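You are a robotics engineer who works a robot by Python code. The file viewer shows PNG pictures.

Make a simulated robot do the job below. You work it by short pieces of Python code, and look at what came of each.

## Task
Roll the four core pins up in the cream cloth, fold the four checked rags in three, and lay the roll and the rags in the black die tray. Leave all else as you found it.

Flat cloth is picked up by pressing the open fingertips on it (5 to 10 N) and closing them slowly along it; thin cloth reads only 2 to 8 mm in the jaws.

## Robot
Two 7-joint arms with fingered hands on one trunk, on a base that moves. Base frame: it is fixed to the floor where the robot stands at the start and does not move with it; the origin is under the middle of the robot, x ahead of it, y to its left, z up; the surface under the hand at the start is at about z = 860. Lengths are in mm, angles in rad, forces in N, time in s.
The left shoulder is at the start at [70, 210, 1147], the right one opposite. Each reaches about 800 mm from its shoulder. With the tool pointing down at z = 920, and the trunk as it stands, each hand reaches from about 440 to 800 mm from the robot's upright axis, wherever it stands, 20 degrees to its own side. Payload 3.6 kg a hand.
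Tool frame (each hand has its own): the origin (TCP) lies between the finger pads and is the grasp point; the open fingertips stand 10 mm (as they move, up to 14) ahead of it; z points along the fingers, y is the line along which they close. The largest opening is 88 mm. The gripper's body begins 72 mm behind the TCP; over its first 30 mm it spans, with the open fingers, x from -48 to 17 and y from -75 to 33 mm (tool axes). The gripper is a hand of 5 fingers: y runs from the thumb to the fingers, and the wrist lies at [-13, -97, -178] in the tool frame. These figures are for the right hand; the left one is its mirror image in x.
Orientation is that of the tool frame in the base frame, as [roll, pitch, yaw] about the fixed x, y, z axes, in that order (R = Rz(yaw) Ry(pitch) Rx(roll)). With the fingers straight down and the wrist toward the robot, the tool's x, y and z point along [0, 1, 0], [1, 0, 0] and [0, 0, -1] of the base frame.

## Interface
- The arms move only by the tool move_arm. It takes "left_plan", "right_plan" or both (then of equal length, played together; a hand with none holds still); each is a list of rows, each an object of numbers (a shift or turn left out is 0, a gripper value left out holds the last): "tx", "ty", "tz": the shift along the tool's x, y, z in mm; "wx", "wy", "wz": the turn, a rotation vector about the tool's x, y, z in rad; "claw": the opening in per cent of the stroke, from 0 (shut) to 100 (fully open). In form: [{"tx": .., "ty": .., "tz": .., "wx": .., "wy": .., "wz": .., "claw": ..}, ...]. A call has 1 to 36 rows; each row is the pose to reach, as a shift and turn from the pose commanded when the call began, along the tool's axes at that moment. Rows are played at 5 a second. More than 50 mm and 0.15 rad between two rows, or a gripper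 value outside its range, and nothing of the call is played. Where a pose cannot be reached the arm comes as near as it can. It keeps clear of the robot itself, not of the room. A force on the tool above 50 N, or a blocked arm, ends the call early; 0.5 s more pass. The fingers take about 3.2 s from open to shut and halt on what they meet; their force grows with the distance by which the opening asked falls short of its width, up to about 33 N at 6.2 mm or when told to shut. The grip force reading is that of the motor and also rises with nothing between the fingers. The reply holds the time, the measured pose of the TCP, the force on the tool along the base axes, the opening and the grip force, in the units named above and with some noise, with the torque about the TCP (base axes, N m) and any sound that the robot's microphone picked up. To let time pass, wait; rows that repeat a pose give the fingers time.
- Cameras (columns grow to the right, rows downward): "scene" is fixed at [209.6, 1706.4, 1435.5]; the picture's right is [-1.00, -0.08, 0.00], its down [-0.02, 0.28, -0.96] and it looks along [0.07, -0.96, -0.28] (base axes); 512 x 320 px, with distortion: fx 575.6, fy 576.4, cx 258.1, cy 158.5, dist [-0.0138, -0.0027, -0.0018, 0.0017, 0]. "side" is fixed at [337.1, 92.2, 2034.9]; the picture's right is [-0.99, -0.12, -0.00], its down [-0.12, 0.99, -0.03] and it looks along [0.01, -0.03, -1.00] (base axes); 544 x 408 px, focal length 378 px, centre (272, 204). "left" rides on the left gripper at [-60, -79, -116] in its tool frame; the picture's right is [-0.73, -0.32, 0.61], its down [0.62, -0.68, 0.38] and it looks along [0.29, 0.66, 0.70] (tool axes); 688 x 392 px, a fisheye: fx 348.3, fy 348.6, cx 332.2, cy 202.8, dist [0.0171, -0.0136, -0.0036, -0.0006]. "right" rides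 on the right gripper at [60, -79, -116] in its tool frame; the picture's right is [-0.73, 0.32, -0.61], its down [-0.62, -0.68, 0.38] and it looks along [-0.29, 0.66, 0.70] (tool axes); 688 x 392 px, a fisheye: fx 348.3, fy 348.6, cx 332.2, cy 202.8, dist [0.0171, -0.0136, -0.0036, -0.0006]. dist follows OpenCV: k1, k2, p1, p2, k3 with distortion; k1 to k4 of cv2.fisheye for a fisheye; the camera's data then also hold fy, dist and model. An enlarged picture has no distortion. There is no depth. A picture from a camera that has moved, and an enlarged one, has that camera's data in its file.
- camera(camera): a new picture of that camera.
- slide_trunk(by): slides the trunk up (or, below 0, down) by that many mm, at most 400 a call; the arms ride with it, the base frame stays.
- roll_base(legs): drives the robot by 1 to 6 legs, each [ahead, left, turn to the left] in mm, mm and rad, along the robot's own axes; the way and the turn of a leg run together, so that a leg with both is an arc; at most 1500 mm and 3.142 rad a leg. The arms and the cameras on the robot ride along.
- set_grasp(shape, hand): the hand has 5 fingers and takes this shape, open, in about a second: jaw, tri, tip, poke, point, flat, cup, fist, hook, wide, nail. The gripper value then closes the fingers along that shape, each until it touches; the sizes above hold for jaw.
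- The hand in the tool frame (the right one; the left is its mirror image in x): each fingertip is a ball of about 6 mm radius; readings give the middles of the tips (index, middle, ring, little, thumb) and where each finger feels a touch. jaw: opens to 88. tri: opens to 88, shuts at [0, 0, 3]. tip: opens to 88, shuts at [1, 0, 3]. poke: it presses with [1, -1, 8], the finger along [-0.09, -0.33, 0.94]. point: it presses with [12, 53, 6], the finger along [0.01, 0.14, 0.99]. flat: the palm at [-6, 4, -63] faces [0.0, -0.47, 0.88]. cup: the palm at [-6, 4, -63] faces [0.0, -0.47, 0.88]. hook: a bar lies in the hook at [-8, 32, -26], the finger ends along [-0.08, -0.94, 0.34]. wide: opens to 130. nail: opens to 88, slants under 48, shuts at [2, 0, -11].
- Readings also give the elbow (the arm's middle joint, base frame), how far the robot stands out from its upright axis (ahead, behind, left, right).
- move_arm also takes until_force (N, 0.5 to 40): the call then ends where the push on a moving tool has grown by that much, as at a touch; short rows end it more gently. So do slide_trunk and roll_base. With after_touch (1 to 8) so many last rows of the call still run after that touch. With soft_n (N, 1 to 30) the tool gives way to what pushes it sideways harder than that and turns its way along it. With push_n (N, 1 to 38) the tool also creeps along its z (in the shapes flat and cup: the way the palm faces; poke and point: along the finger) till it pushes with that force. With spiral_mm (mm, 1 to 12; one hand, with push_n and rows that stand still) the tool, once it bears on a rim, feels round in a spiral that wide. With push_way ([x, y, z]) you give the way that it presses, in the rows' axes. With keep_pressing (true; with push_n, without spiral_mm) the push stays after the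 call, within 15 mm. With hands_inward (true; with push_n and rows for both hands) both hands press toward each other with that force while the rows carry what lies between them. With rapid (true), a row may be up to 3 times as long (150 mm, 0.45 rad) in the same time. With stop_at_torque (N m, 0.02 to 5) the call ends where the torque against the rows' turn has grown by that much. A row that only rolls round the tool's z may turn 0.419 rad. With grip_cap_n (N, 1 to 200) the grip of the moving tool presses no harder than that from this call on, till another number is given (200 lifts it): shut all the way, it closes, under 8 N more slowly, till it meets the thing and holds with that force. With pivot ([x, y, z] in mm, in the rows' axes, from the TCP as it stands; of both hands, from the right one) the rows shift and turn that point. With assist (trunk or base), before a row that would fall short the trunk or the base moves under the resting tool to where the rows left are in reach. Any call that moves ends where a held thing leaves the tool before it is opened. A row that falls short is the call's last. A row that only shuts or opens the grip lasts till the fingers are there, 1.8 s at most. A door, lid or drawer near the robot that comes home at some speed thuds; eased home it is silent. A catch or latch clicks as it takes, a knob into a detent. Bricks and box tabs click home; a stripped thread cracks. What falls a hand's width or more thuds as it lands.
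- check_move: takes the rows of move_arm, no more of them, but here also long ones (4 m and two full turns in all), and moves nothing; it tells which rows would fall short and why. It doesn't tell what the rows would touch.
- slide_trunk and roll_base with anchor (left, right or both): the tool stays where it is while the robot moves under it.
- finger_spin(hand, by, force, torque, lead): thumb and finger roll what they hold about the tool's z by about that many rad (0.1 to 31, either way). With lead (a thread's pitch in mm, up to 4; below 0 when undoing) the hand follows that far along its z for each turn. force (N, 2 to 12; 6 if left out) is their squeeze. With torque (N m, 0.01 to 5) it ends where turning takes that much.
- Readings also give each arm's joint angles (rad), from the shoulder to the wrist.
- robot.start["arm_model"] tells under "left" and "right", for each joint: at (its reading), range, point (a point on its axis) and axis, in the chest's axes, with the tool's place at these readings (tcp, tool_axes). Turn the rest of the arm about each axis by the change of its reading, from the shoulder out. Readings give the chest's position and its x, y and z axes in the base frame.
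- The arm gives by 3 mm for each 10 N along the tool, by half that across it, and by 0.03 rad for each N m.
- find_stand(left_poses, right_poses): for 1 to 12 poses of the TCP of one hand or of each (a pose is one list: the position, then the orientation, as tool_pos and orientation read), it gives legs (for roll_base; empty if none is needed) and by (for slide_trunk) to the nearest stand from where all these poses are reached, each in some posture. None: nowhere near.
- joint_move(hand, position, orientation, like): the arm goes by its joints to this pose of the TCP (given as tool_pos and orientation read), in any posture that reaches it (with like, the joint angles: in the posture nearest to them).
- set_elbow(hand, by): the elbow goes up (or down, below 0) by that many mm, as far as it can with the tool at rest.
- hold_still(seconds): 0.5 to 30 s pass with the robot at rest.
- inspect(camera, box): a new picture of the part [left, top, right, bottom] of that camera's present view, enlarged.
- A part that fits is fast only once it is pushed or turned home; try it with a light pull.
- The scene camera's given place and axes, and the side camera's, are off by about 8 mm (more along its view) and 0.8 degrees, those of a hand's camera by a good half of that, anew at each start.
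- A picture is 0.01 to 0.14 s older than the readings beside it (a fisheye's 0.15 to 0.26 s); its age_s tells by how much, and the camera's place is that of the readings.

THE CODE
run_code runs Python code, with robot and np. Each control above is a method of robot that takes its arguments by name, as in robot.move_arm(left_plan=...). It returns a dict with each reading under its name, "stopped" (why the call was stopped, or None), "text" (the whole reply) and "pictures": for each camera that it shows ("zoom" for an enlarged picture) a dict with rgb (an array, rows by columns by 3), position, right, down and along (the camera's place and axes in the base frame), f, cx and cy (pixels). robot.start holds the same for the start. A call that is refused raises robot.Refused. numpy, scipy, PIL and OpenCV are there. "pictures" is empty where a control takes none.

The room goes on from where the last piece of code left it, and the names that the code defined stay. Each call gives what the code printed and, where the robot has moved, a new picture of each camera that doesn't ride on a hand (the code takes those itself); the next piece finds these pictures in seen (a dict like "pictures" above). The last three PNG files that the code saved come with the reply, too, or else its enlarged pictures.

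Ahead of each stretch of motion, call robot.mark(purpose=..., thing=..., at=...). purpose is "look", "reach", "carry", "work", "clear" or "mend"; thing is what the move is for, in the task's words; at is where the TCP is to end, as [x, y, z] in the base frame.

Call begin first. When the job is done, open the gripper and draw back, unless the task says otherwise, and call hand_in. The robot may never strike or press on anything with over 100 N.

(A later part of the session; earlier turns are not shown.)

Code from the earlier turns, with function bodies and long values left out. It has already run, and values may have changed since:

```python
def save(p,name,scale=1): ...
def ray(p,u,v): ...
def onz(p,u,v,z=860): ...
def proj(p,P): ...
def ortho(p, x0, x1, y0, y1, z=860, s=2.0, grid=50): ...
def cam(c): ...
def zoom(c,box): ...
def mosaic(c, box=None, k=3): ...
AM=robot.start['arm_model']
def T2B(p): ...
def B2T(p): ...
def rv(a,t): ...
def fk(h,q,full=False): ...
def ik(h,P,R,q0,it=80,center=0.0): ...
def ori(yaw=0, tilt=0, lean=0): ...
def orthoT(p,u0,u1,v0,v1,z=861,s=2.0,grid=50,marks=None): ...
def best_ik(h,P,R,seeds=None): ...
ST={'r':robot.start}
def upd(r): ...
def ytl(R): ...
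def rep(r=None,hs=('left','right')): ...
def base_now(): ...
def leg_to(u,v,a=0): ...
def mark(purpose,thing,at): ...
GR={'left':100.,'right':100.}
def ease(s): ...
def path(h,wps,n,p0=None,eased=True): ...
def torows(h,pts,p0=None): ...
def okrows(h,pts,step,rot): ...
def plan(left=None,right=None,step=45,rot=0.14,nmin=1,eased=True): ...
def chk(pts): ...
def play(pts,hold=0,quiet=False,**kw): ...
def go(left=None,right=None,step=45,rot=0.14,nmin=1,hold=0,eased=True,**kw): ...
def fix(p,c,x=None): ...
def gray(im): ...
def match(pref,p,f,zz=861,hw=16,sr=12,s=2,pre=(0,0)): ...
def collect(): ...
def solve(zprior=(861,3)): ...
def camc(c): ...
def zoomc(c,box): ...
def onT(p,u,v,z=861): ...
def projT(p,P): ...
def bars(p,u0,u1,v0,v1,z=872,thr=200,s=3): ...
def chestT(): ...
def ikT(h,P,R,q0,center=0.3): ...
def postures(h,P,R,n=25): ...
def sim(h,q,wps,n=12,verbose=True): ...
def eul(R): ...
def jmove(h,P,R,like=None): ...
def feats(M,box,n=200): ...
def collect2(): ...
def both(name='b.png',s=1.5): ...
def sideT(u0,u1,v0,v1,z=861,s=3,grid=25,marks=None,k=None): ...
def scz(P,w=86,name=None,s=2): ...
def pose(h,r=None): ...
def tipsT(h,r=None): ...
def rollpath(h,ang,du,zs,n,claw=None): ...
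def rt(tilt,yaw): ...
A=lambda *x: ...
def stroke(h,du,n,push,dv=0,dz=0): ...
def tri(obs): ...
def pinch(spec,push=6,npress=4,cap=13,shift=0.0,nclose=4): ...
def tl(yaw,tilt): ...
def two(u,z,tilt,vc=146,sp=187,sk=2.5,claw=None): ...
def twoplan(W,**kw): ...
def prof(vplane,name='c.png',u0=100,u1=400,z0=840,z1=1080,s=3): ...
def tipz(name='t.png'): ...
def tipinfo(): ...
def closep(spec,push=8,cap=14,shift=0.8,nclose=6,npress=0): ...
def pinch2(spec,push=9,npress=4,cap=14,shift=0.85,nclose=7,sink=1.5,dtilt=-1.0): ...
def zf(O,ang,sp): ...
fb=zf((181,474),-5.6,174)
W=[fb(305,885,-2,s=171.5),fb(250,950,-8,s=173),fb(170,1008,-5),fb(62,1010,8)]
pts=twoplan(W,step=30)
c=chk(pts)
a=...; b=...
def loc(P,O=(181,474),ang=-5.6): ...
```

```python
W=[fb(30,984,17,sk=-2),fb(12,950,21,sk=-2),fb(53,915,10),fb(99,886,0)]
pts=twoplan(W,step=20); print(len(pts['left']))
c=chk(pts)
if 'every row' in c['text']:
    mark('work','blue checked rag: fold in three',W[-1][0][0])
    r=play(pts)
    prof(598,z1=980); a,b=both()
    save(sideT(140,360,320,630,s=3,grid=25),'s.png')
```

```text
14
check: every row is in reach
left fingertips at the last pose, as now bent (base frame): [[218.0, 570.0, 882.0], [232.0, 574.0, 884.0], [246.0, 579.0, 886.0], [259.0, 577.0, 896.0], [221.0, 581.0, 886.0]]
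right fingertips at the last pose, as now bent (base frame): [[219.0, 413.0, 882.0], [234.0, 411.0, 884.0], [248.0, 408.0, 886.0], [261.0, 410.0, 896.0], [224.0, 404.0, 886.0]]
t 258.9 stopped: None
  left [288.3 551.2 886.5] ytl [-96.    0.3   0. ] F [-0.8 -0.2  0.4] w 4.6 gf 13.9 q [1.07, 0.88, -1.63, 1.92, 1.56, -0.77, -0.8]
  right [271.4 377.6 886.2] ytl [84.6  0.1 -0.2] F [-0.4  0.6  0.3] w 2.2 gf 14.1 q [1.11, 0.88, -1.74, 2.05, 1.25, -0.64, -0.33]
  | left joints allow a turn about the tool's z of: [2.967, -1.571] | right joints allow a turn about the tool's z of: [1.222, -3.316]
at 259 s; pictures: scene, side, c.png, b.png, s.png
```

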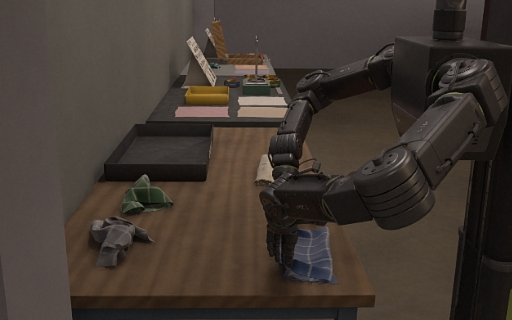

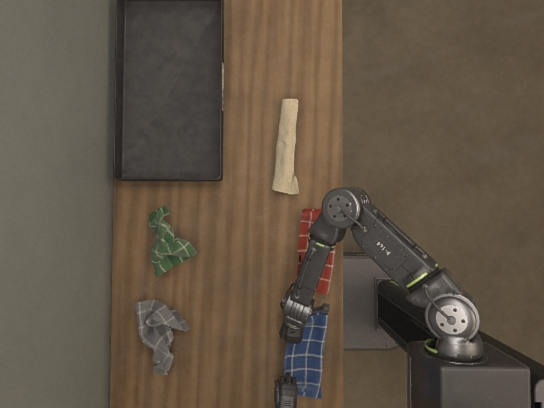

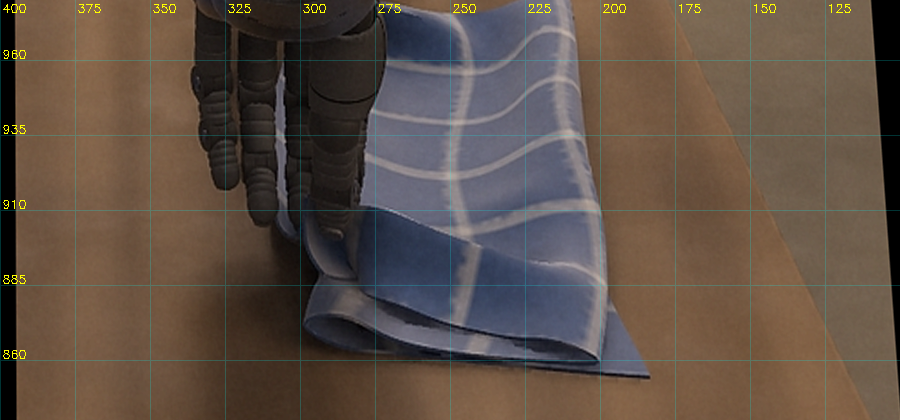

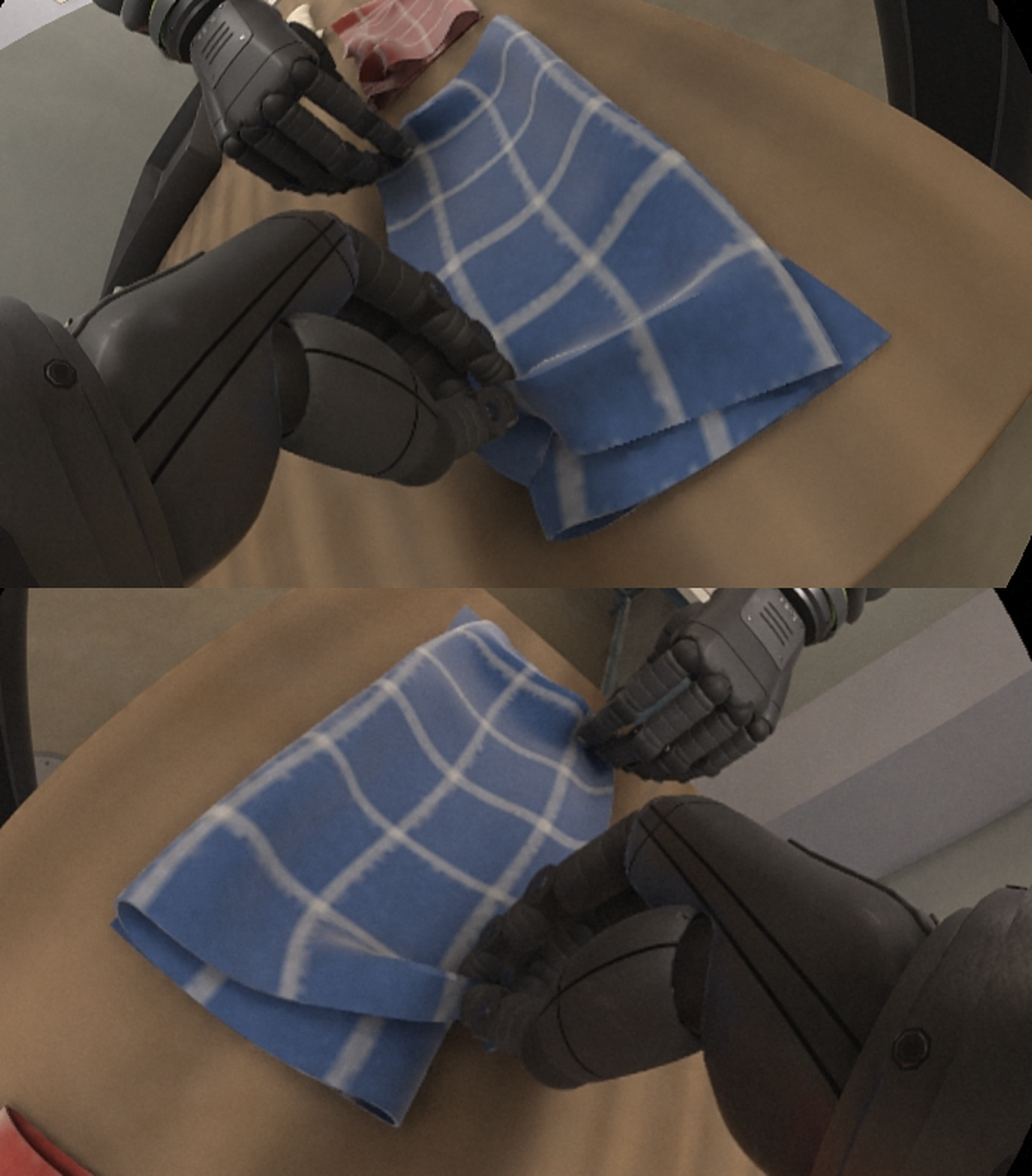

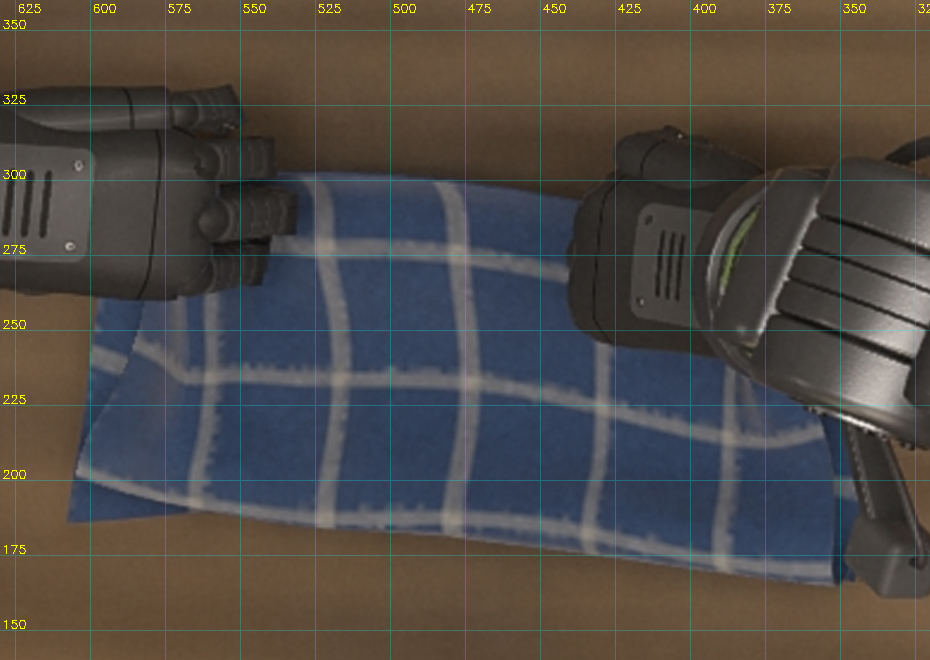

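```python
def bright(im,g=1.7): return np.clip(np.asarray(im).astype(float)*g,0,255).astype(np.uint8)
save(bright(sideT(570,790,290,560,z=875,s=4,grid=25)),'s.png')
z=scz([680,430,885],86); save(bright(z['rgb'],2.0),'c.png',2)
z2=scz([650,130,885],86); save(bright(z2['rgb'],2.0),'d.png',2)
```

```text
at 259 s; pictures: s.png, c.png, d.png
```

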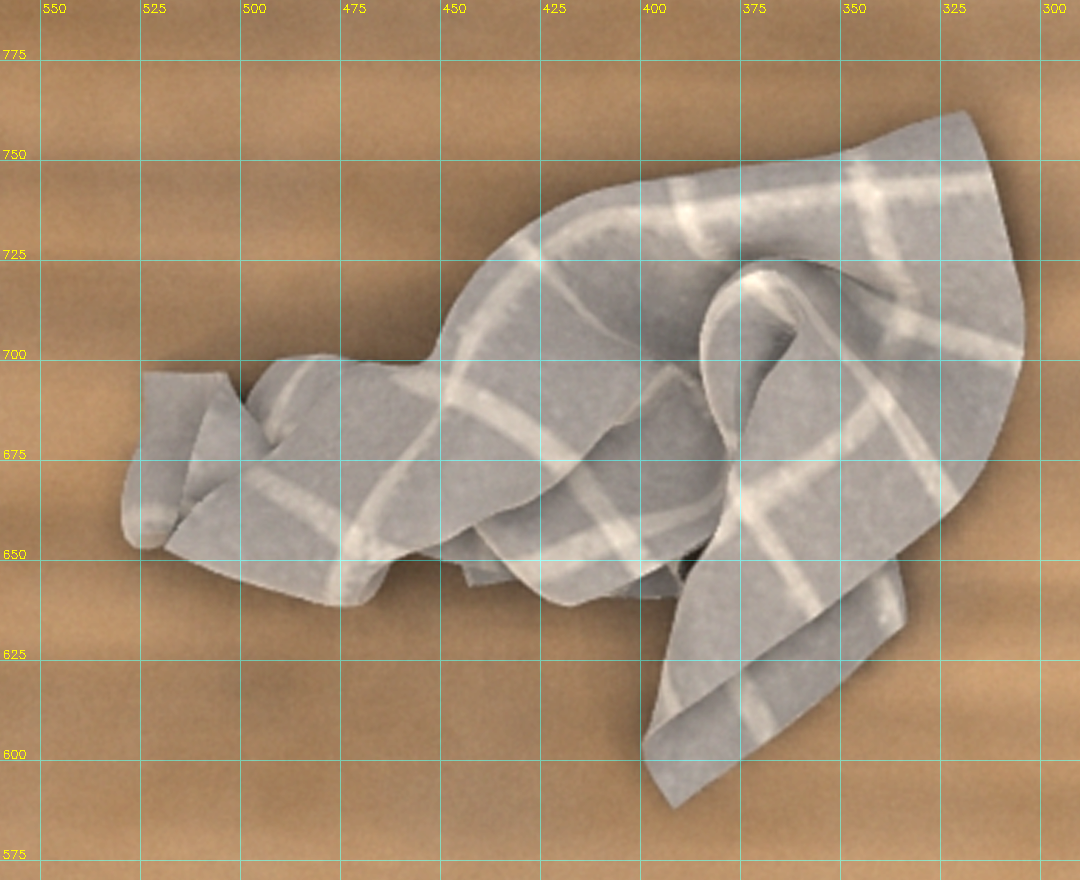

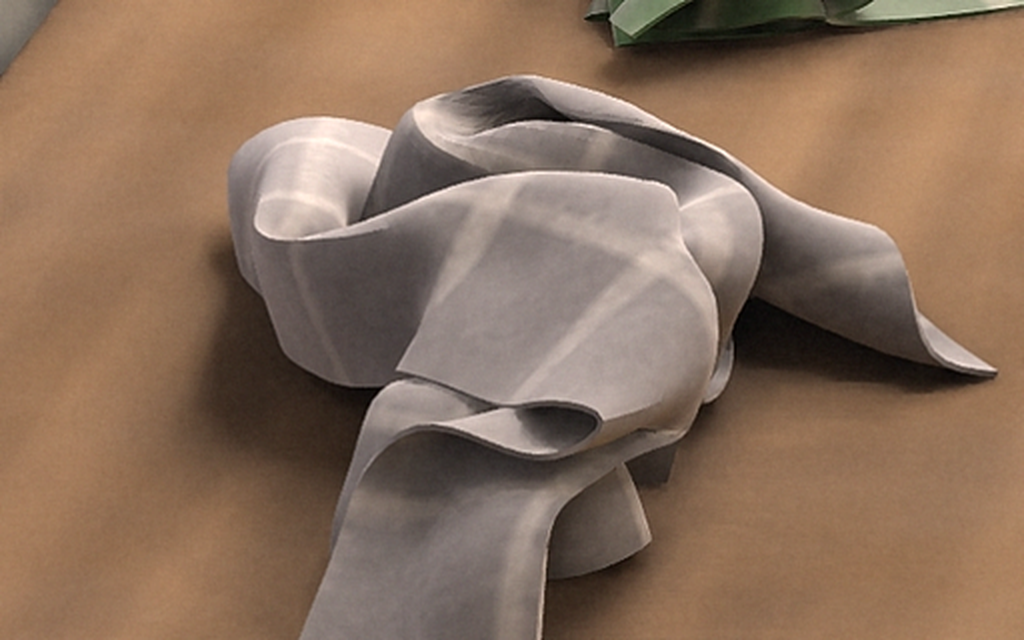

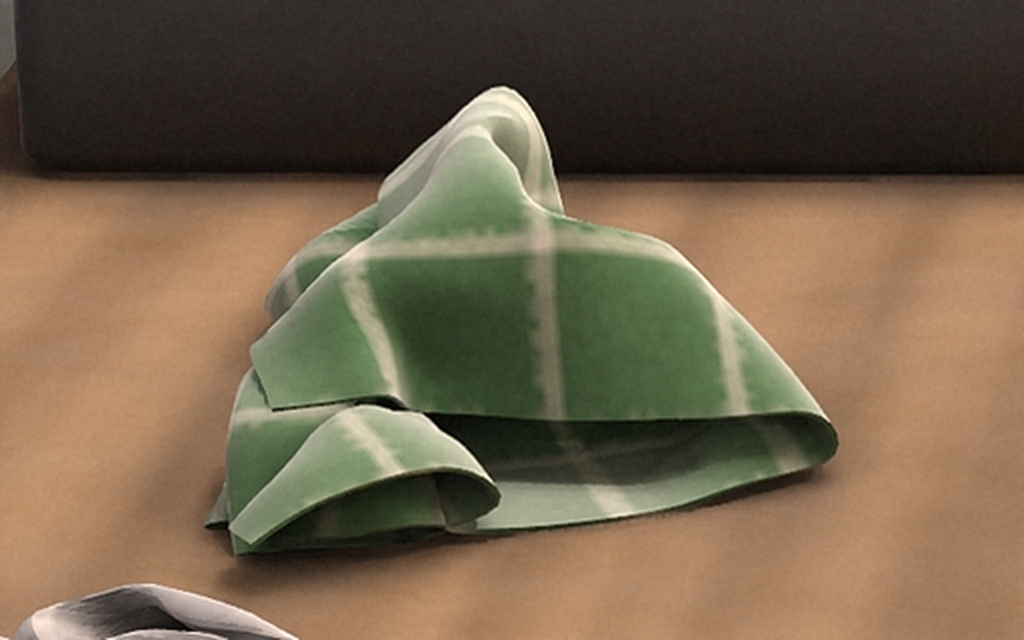

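```python
z=scz([670,500,865],86); save(bright(z['rgb'],2.0),'c.png',2)
save(bright(sideT(560,750,0,250,z=875,s=4,grid=25)),'s.png')
zr=zoomc('right',[300,230,560,392]); save(bright(zr['rgb'],1.5),'d.png',1.5)
print(projT(camc('right'),[[680,430,880]]),projT(camc('left'),[[680,430,880]]))
```

```text
[[576.2 376. ]] [[ 81.3 383.3]]
at 259 s; pictures: c.png, s.png, d.png
```

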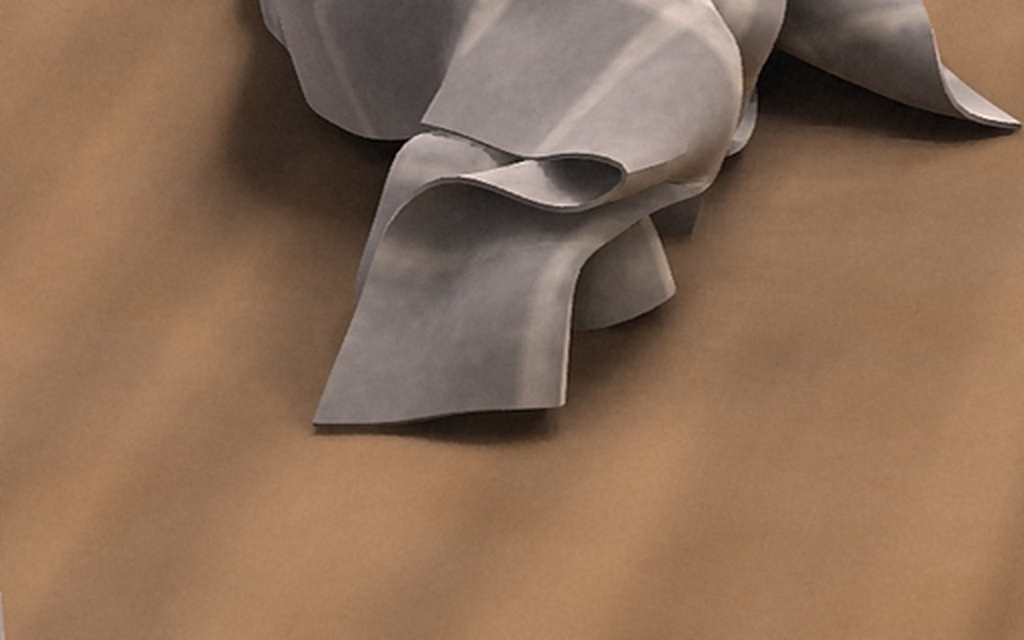

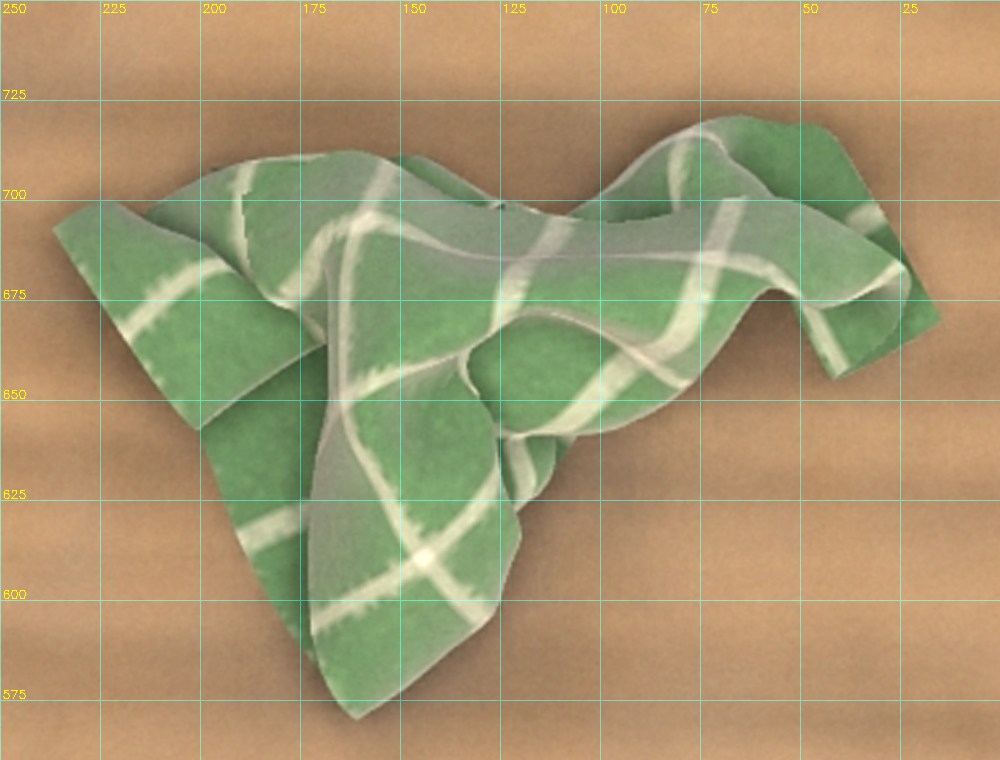

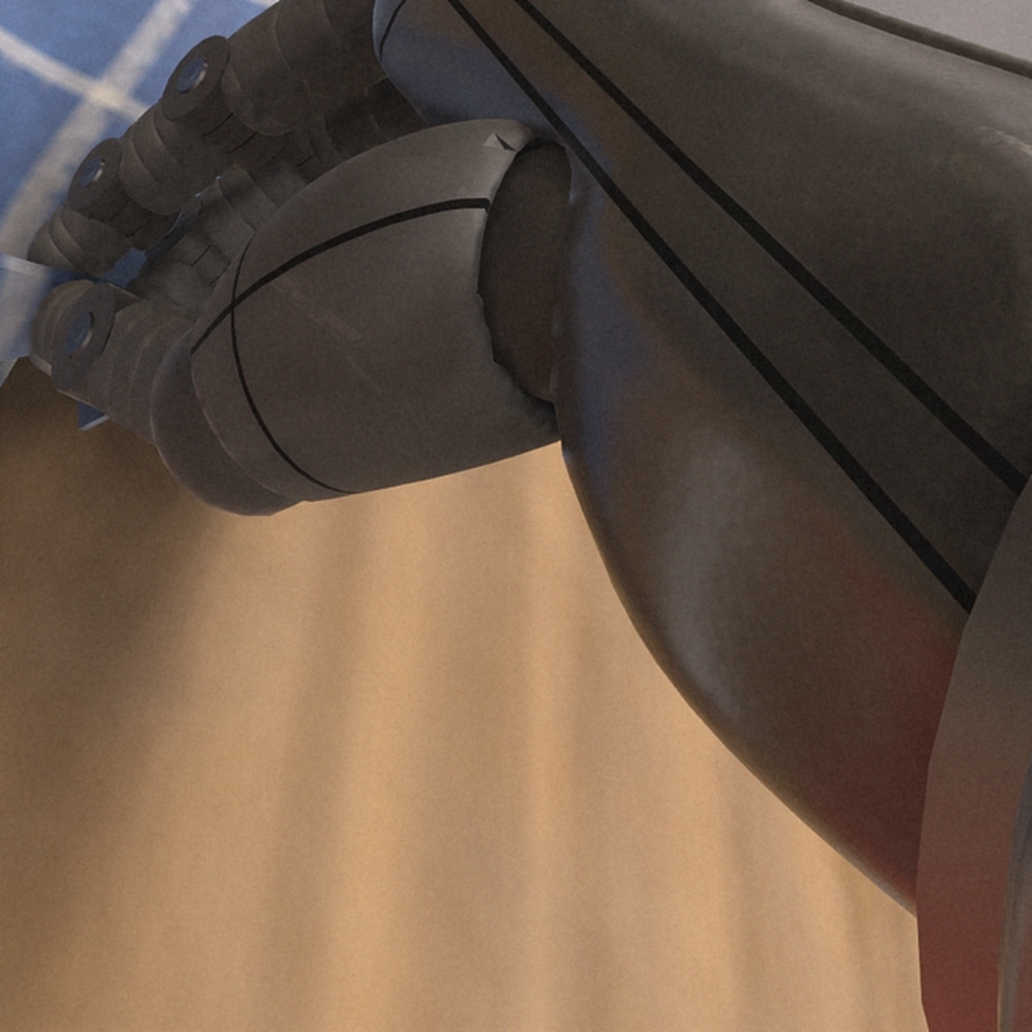

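```python
ps=camc('scene'); z=zoomc('scene',[280,250,392,320]); save(bright(z['rgb'],2.0),'c.png',1.5)
for px in [(338,312),(356,312),(375,296),(375,306)]:
    d=ray(ps,*px)[0]; o=np.array(ps['position']); o_,d_=B2T(o),B2T(d)
    print(px,[np.round(o_+d_*(vv-o_[1])/d_[1]) for vv in (720,690,660)])
print(tri([(zoomc('side',[120,290,210,357]),(0,0))]+[(ps,(0,0))]) if False else '')
print(AM['left']['range'])
q=np.array(ST['r']['left_joint angles'])
c0,A0=chestT(); print(c0)
for P,R in [((590-68,392+35,870),ori(23)),((500-68,470+35,1100),ori(-20)),((450-68,500+35,1300),ori(-45)),((450-68,500+35,1300),ori(-45,-30)),((450-68,500+35,1300),ori(-90,-30)),((450-68,500+35,1300),ori(-90,-50))]:
    qq,ep,er,mg=ikT('left',P,R,q); print(P,ytl(R),np.round(qq,2).tolist(),round(ep,1),round(er,3),round(mg,2))
```

```text
(338, 312) [array([205., 720., 862.]), array([199., 690., 844.]), array([193., 660., 826.])]
(356, 312) [array([171., 720., 861.]), array([164., 690., 843.]), array([157., 660., 825.])]
(375, 296) [array([138., 720., 895.]), array([130., 690., 878.]), array([122., 660., 861.])]
(375, 306) [array([136., 720., 874.]), array([128., 690., 856.]), array([120., 660., 839.])]

[[-1.15192, 2.96706], [-0.40143, 2.56563], [-2.56563, 2.56563], [0.03491, 2.51327], [-2.86234, 2.86234], [-1.41372, 1.41372], [-3.00197, 3.00197]]
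[ -91.6  455.5 1268.7]
(522, 427, 870) [23.  0.  0.] [1.02, -0.08, -1.36, 0.86, 0.34, -1.28, 1.49] 0.0 0.0 0.13
(432, 505, 1100) [-20.   0.   0.] [1.77, 0.62, -1.78, 1.94, 1.11, -1.09, 1.13] 0.0 0.0 0.33
(382, 535, 1300) [-45.   0.   0.] [2.2, 0.76, -1.68, 1.84, 1.89, -1.15, 0.35] 0.0 0.0 0.27
(382, 535, 1300) [-45. -30.   0.] [1.7, 1.03, -1.22, 2.2, 1.35, -0.85, 0.58] 0.0 0.0 0.31
(382, 535, 1300) [-90. -30.   0.] [1.54, 0.86, -1.08, 1.68, 2.36, -1.12, -0.74] 0.0 0.0 0.29
(382, 535, 1300) [-90. -50.  -0.] [1.13, 0.83, -0.71, 1.74, 2.43, -1.01, -0.86] 0.0 0.0 0.41
at 259 s; pictures: c.png
```

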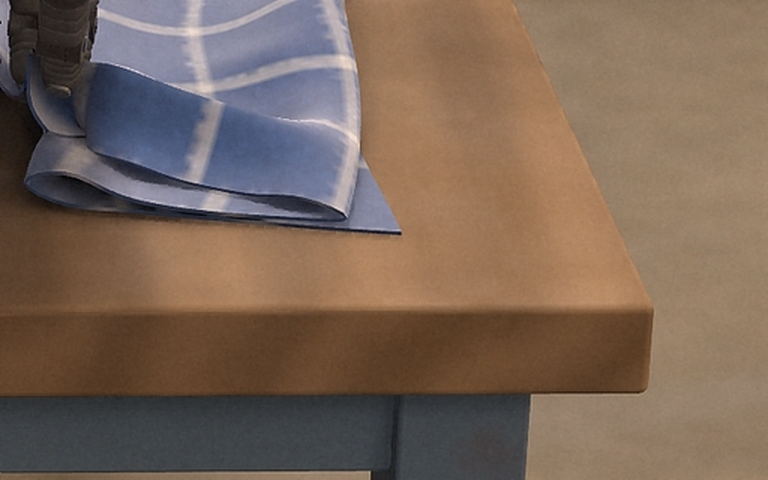

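```python
def release(Wl,Wr,c=38,n=6,dz=-7,dx=-4,out=11,nn=10,ang=0,**kw):
    pts={}; e=rv([0,0,1],np.radians(ang))@A(1,0,0)
    for h,W in (('left',Wl),('right',Wr)):
        p,R=pose(h); y=R[:,1].copy(); y[2]=0; y/=np.linalg.norm(y); c0=GR[h]
        rows=[(p+(e*dx+A(0,0,dz))*min(1,k/2)-y*out*max(0,k-1)/(n-1),R,c*k/n) for k in range(1,n+1)]
        GR[h]=c
        rows+=path(h,[(rows[-1][0]+A(4,0,24),R)]+W,nn,p0=(rows[-1][0],R)); GR[h]=c0
        pts[h]=rows
    return pts
dB=A(-40+98.5,400-455,0)
Wl=[(A(400,520,960),ori(-50)),(A(555,385,965)-dB,ori(10),45)]
Wr=[(A(330,340,950),ori(60)),(A(400,250,1000)-dB,ori(20,0,30),45)]
pts=release(Wl,Wr,nn=16,ang=-5.6)
print([okrows(h,pts[h],50,0.15) for h in pts]); c=chk(pts)
```

```text
[True, True]
check: every row is in reach
left fingertips at the last pose, as now bent (base frame): [[454.0, 494.0, 961.0], [446.0, 506.0, 963.0], [439.0, 519.0, 965.0], [437.0, 532.0, 975.0], [443.0, 494.0, 965.0]]
right fingertips at the last pose, as now bent (base frame): [[306.0, 351.0, 999.0], [311.0, 338.0, 993.0], [313.0, 325.0, 988.0], [322.0, 311.0, 990.0], [301.0, 342.0, 1000.0]]
at 259 s; pictures: scene, side
```

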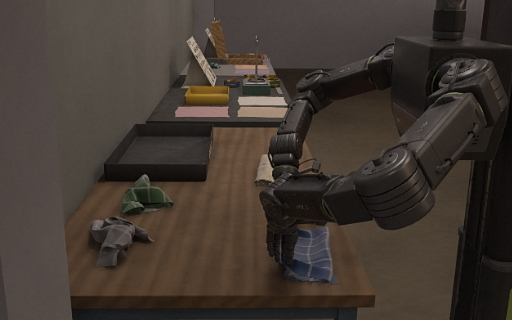

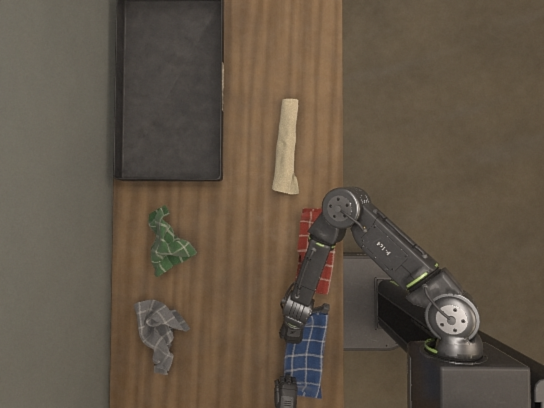

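```python
mark('clear','blue checked rag',Wl[-1][0])
r=play(pts)
mark('reach','grey checked rag',[555,385,965])
r=upd(robot.roll_base(legs=[leg_to(-40,400)])); rep(r); print(base_now())
a,b=both()
uv=projT(a,[[610,380,875]])[0]; print(uv)
zl=zoomc('left',[uv[0]-90,max(0,uv[1]-70),uv[0]+90,max(0,uv[1]-70)+120]); save(bright(zl['rgb'],1.6),'t.png',1.5)
prof(598,z1=980)
```

```text
t 264.6 stopped: None
  left [496.5 440.5 964.9] ytl [10.3  0.2 -0.2] F [-0.4 -0.1 -0.1] w 38.9 gf 0.1 q [1.32, 0.2, -1.62, 1.4, 0.69, -1.36, 1.52]
  right [341.5 303.5 999.5] ytl [19.9  0.1 30.1] F [0.2 0.2 0.2] w 37.4 gf 0.0 q [1.1, 1.23, -1.46, 2.15, 1.25, -0.57, 0.78]
  | left joints allow a turn about the tool's z of: [2.094, -1.047] | right joints allow a turn about the tool's z of: [2.967, 0.0]
t 268.4 stopped: stopped in leg 1: the robot was blocked (base on something outside, left, 0.25 m up); the commanded pose is now the measured one
  left [544.3 394.7 963.8] ytl [10.3  0.2 -0.1] F [-0.5  0.5  0.3] w 38.9 gf 0.2 q [1.32, 0.2, -1.62, 1.4, 0.69, -1.36, 1.52]
  right [388.7 258.  998.1] ytl [19.8  0.2 30.2] F [-0.1  0.2  1.1] w 37.4 gf 0.1 q [1.1, 1.23, -1.46, 2.15, 1.24, -0.57, 0.78]
  | stops so far: 1 | stopped in leg 1: the robot was blocked (base on something outside, left, 0.25 m up); the commanded pose is now the measured one
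(np.float64(-51.779324270527376), np.float64(410.41698500194605), np.float64(0.004335253254075674))
[398.4 211.3]
at 268 s; pictures: scene, side, b.png, t.png, c.png
```

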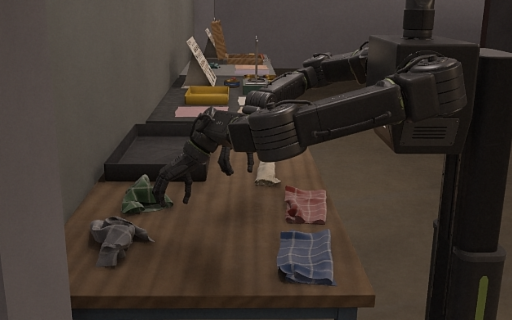

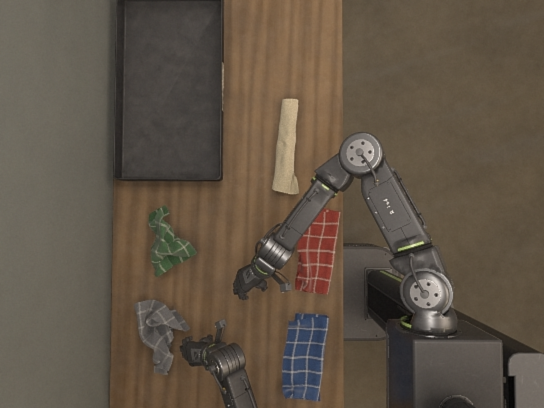

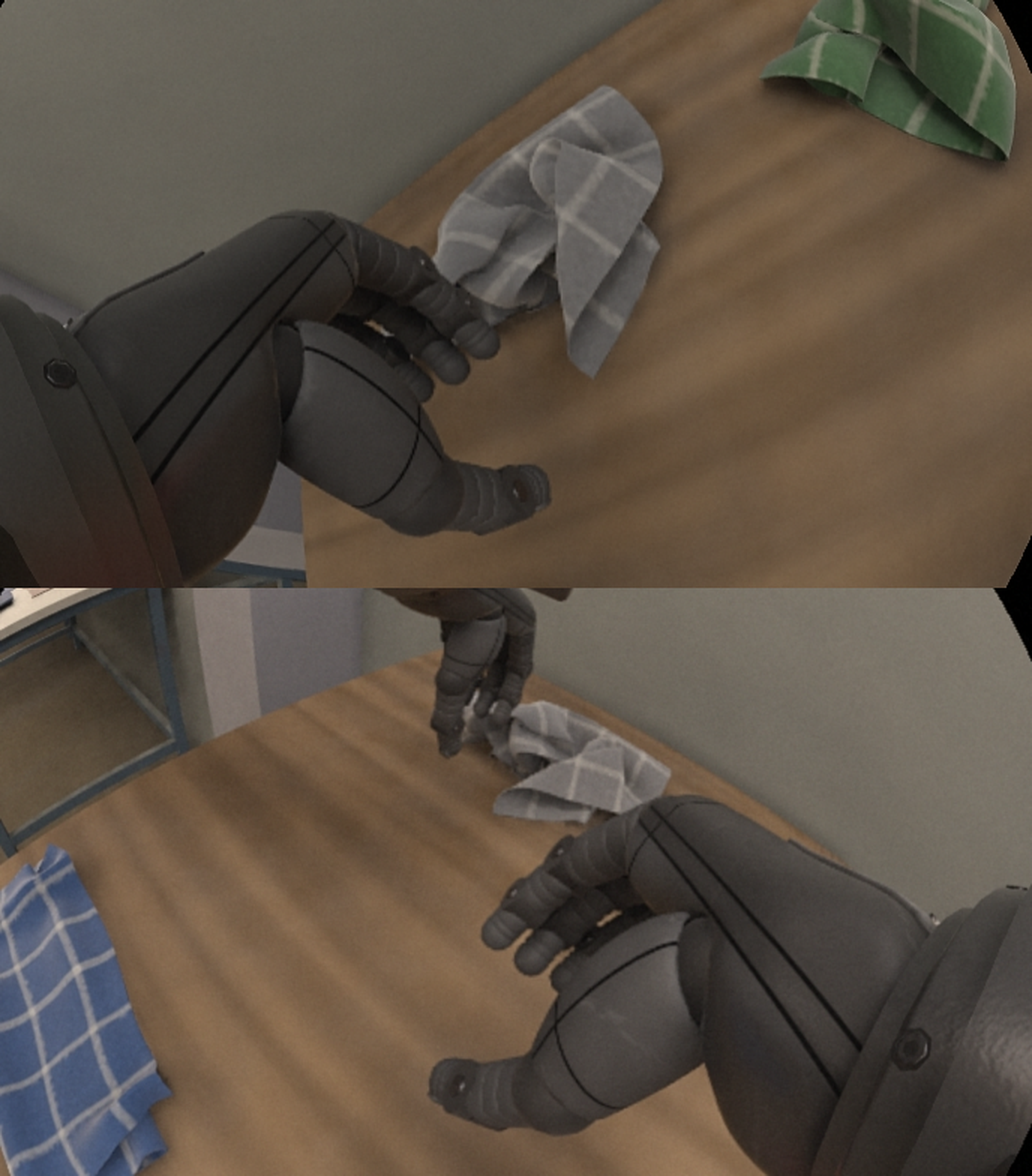

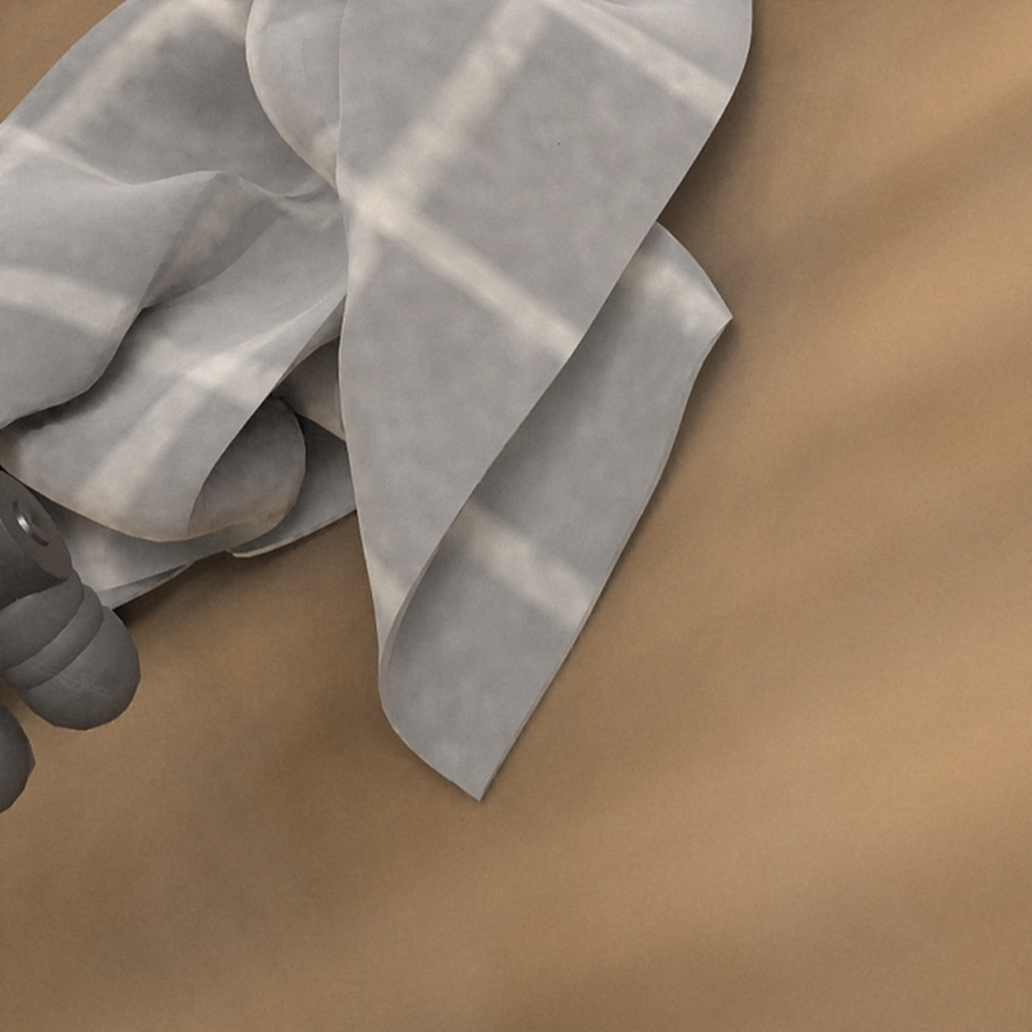

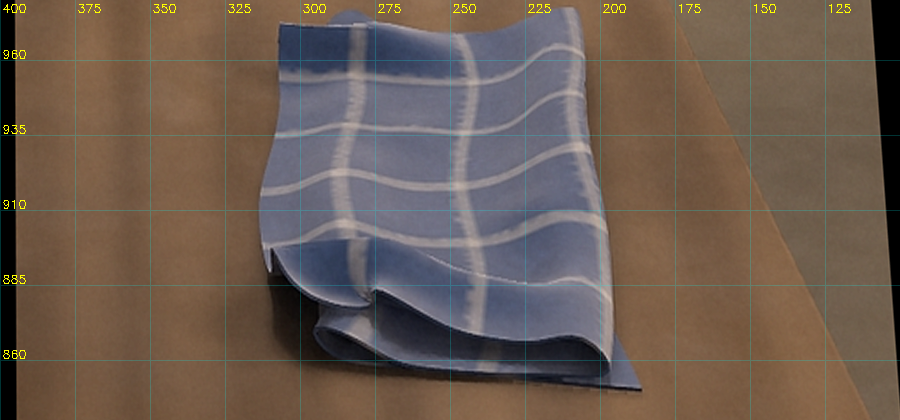

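```python
zs=scz([620,385,880],86); save(bright(zs['rgb'],2.0),'c.png',2)
uv=projT(b,[[615,375,875]])[0]; print(uv)
zr=zoomc('right',[uv[0]-57,uv[1]-40,uv[0]+58,uv[1]+40]); save(bright(zr['rgb'],1.6),'t.png',1.5)
save(bright(sideT(570,790,280,450,z=862,s=4,grid=25)),'s.png')
print(onT(zl,479/1.5,799/1.5,861.5),onT(zl,731/1.5,318/1.5,866))
```

```text
[357.6 140.3]
[587.8 396.9 861.5] [632.3 338.3 866. ]
at 268 s; pictures: c.png, t.png, s.png
```

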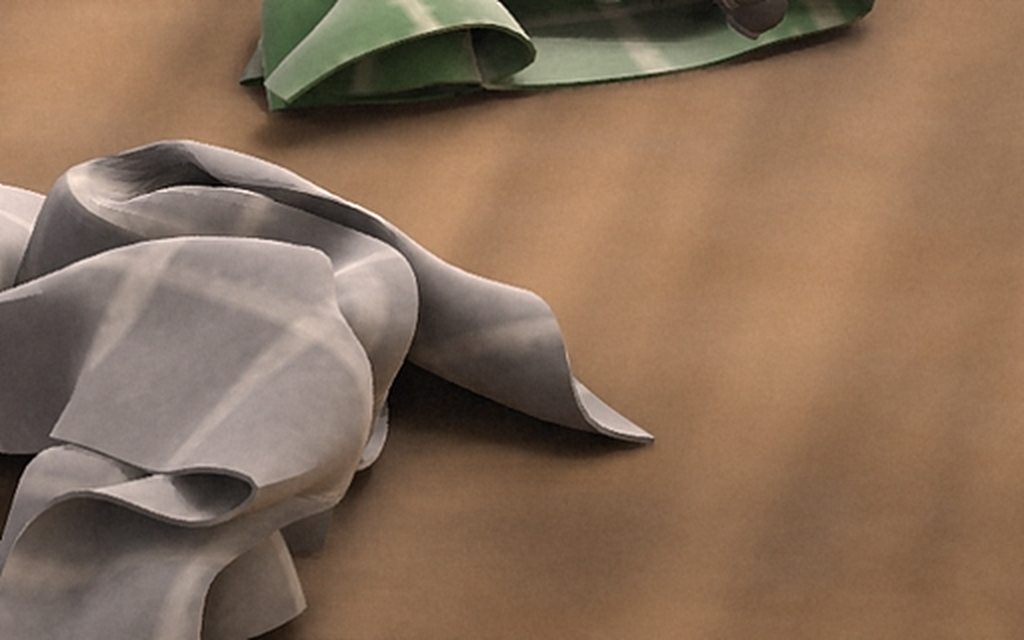

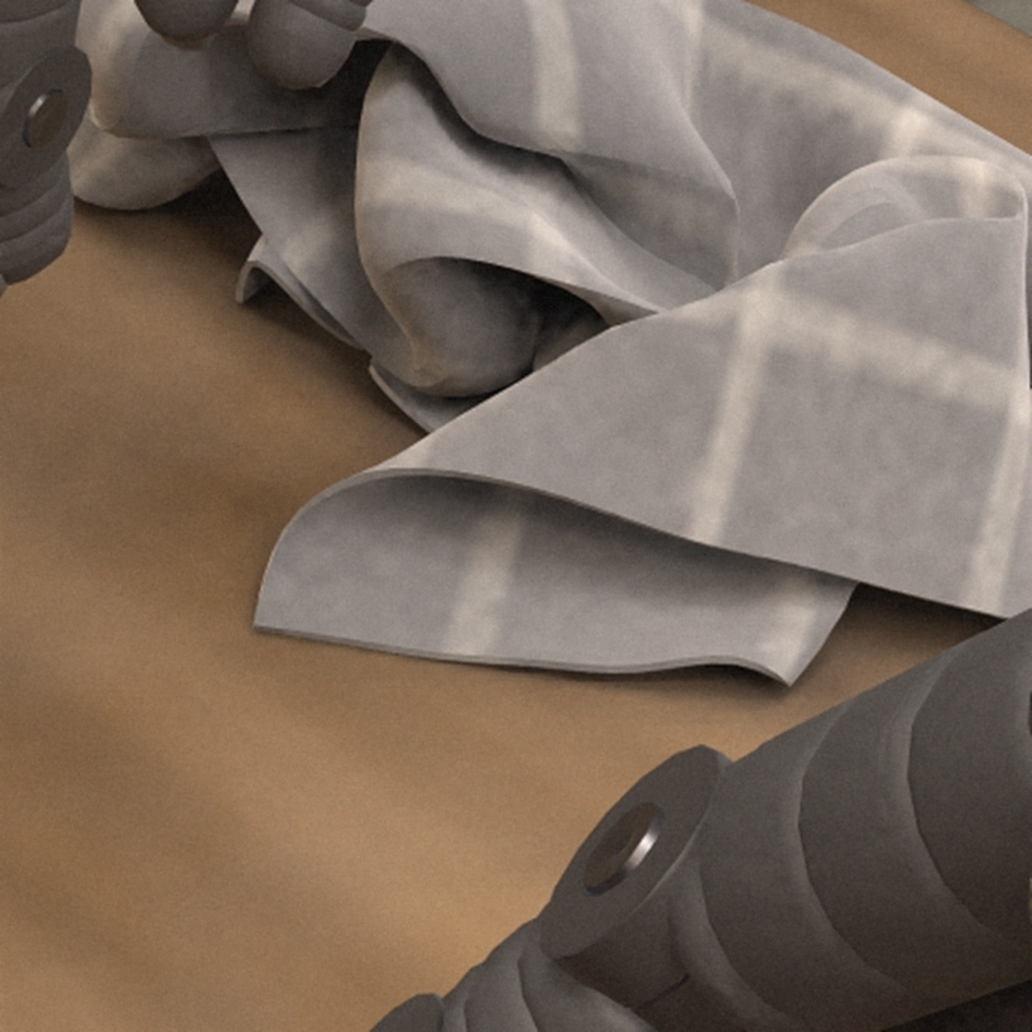

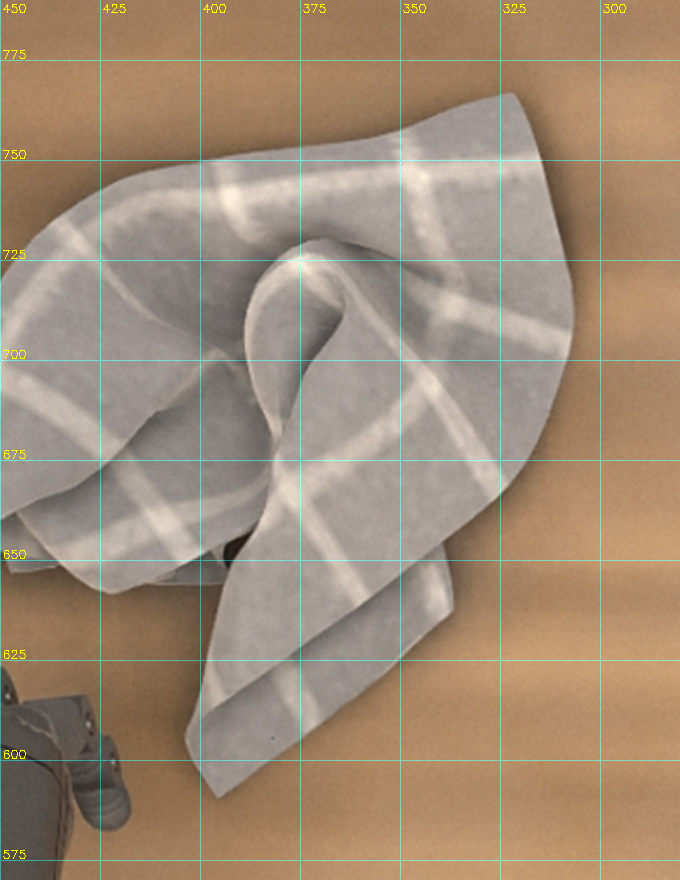

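```python
def tri2(obs):
    P=tri(obs); print(np.round(P,1),[np.round(projT(p,[P])[0]-np.array(x),1).tolist() for p,x in obs]); return P
T=tri2([(zl,(479/1.5,799/1.5)),(zr,(253/1.5,627/1.5)),(zs,(653/2,438/2))])
S1=tri2([(zl,(402/1.5,608/1.5)),(zr,(405/1.5,470/1.5))])
S2=tri2([(zl,(573/1.5,352/1.5)),(zr,(706/1.5,541/1.5))])
B1=tri2([(zl,(584/1.5,617/1.5)),(zr,(472/1.5,658/1.5))])
X=tri2([(zl,(370/1.5,210/1.5)),(zr,(757/1.5,312/1.5))])
print(projT(zs,[S1])*2)
C=tri2([(zl,(385/1.5,715/1.5)),(zs,(578/2,385/2))]); print(projT(zr,[C])*1.5)
```

```text
[589.8 396.9 859.2] [[2.4, -5.0], [0.1, -6.1], [3.4, 2.6]]
[609.8 391.1 878.9] [[2.8, -3.5], [-4.3, -1.1]]
[636.1 356.6 874.2] [[3.3, -6.5], [-7.2, -0.1]]
[608.3 373.5 857.4] [[4.9, -6.8], [-8.2, -1.6]]
[662.  370.7 893.1] [[2.1, -5.0], [-5.4, 0.3]]
[[560.6 340.9]]
[602.6 401.9 872.7] [[-5.2, -11.3], [5.7, 3.1]]
[[299.1 485.9]]
at 268 s; pictures: none, as the robot has not moved
```

```python
PG=A(614,402,869.5); RG=ori(35,-3)
pts=plan(left=[(PG+A(-12,-5,40),RG,32),(PG+A(0,0,1),RG,32)],step=22); c=chk(pts)
q=np.array(ST['r']['left_joint angles'])
q=sim('left',q,[(PG,RG),(A(580,420,960),ori(15,-10)),(A(500,470,1130),ori(-40,-20)),(A(440,500,1290),ori(-80,-30))])
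```

```text
check: left hand would fall short: row 8 (row 8: the arm would meet the robot's body; short by 11.0 mm and 0.0 rad; the last pose is in reach with the trunk moved by -50.0 mm; with assist the robot looks for a place from which the rows are in reach)
left fingertips at the last pose, as now bent (base frame): [[584.0, 485.0, 870.0], [574.0, 495.0, 869.0], [566.0, 506.0, 873.0], [558.0, 517.0, 883.0], [542.0, 455.0, 867.0]]
   [614.  402.  869.5] [35. -3. -0.] [1.16, -0.32, -1.66, 0.28, 0.65, -1.09, 1.58] err 7.3 margin 0.08
   [580. 420. 960.] [ 15. -10.   0.] [1.51, 0.15, -1.98, 1.34, 0.72, -1.2, 1.82] err 0.0 margin 0.14
   [ 500.  470. 1130.] [-40. -20.   0.] [1.61, 0.86, -1.63, 2.01, 0.96, -0.68, 0.77] err 0.0 margin 0.24
   [ 440.  500. 1290.] [-80. -30.   0.] [1.47, 0.93, -1.02, 1.78, 2.21, -1.02, -0.58] err 0.0 margin 0.40
at 268 s; pictures: scene, side
```

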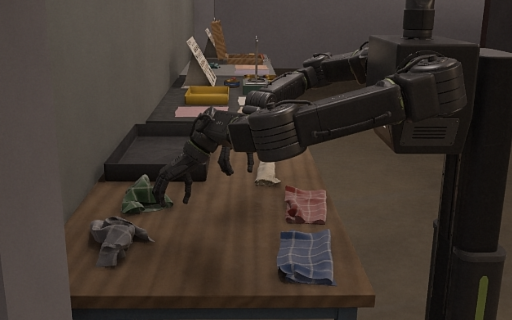

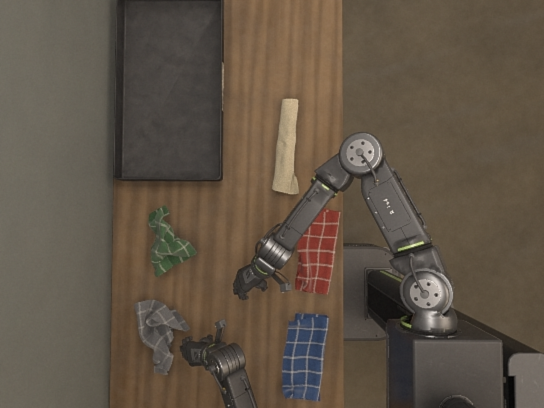

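```python
PG=A(614,401,874.5); RG=ori(31,-10)
pts=plan(left=[(PG+A(-14,-4,40),RG,32),(PG+A(0,0,1),RG,32)],step=22); c=chk(pts)
if 'every row' in c['text']:
    mark('reach','grey checked rag',PG)
    r=play(pts); print(tipsT('left'))
    zl,zr=tipz(); a,b=both()
```

```text
check: every row is in reach
left fingertips at the last pose, as now bent (base frame): [[585.0, 482.0, 878.0], [576.0, 493.0, 877.0], [568.0, 505.0, 881.0], [560.0, 515.0, 891.0], [542.0, 455.0, 869.0]]
t 271.6 stopped: None
  left [612.8 402.  876.2] ytl [ 31.1 -10.   -0.2] F [-0.2  0.3  0.2] w 30.0 gf 0.0 q [1.15, -0.23, -1.72, 0.5, 0.51, -1.15, 1.71]
  | left joints allow a turn about the tool's z of: [1.222, 0.0] | stops so far: 1
[[632.6 408.  877.1]
 [625.2 420.1 877.2]
 [619.  432.7 879.3]
 [612.2 443.5 889.3]
 [595.9 391.5 870.9]]
at 272 s; pictures: scene, side, t.png, b.png
```

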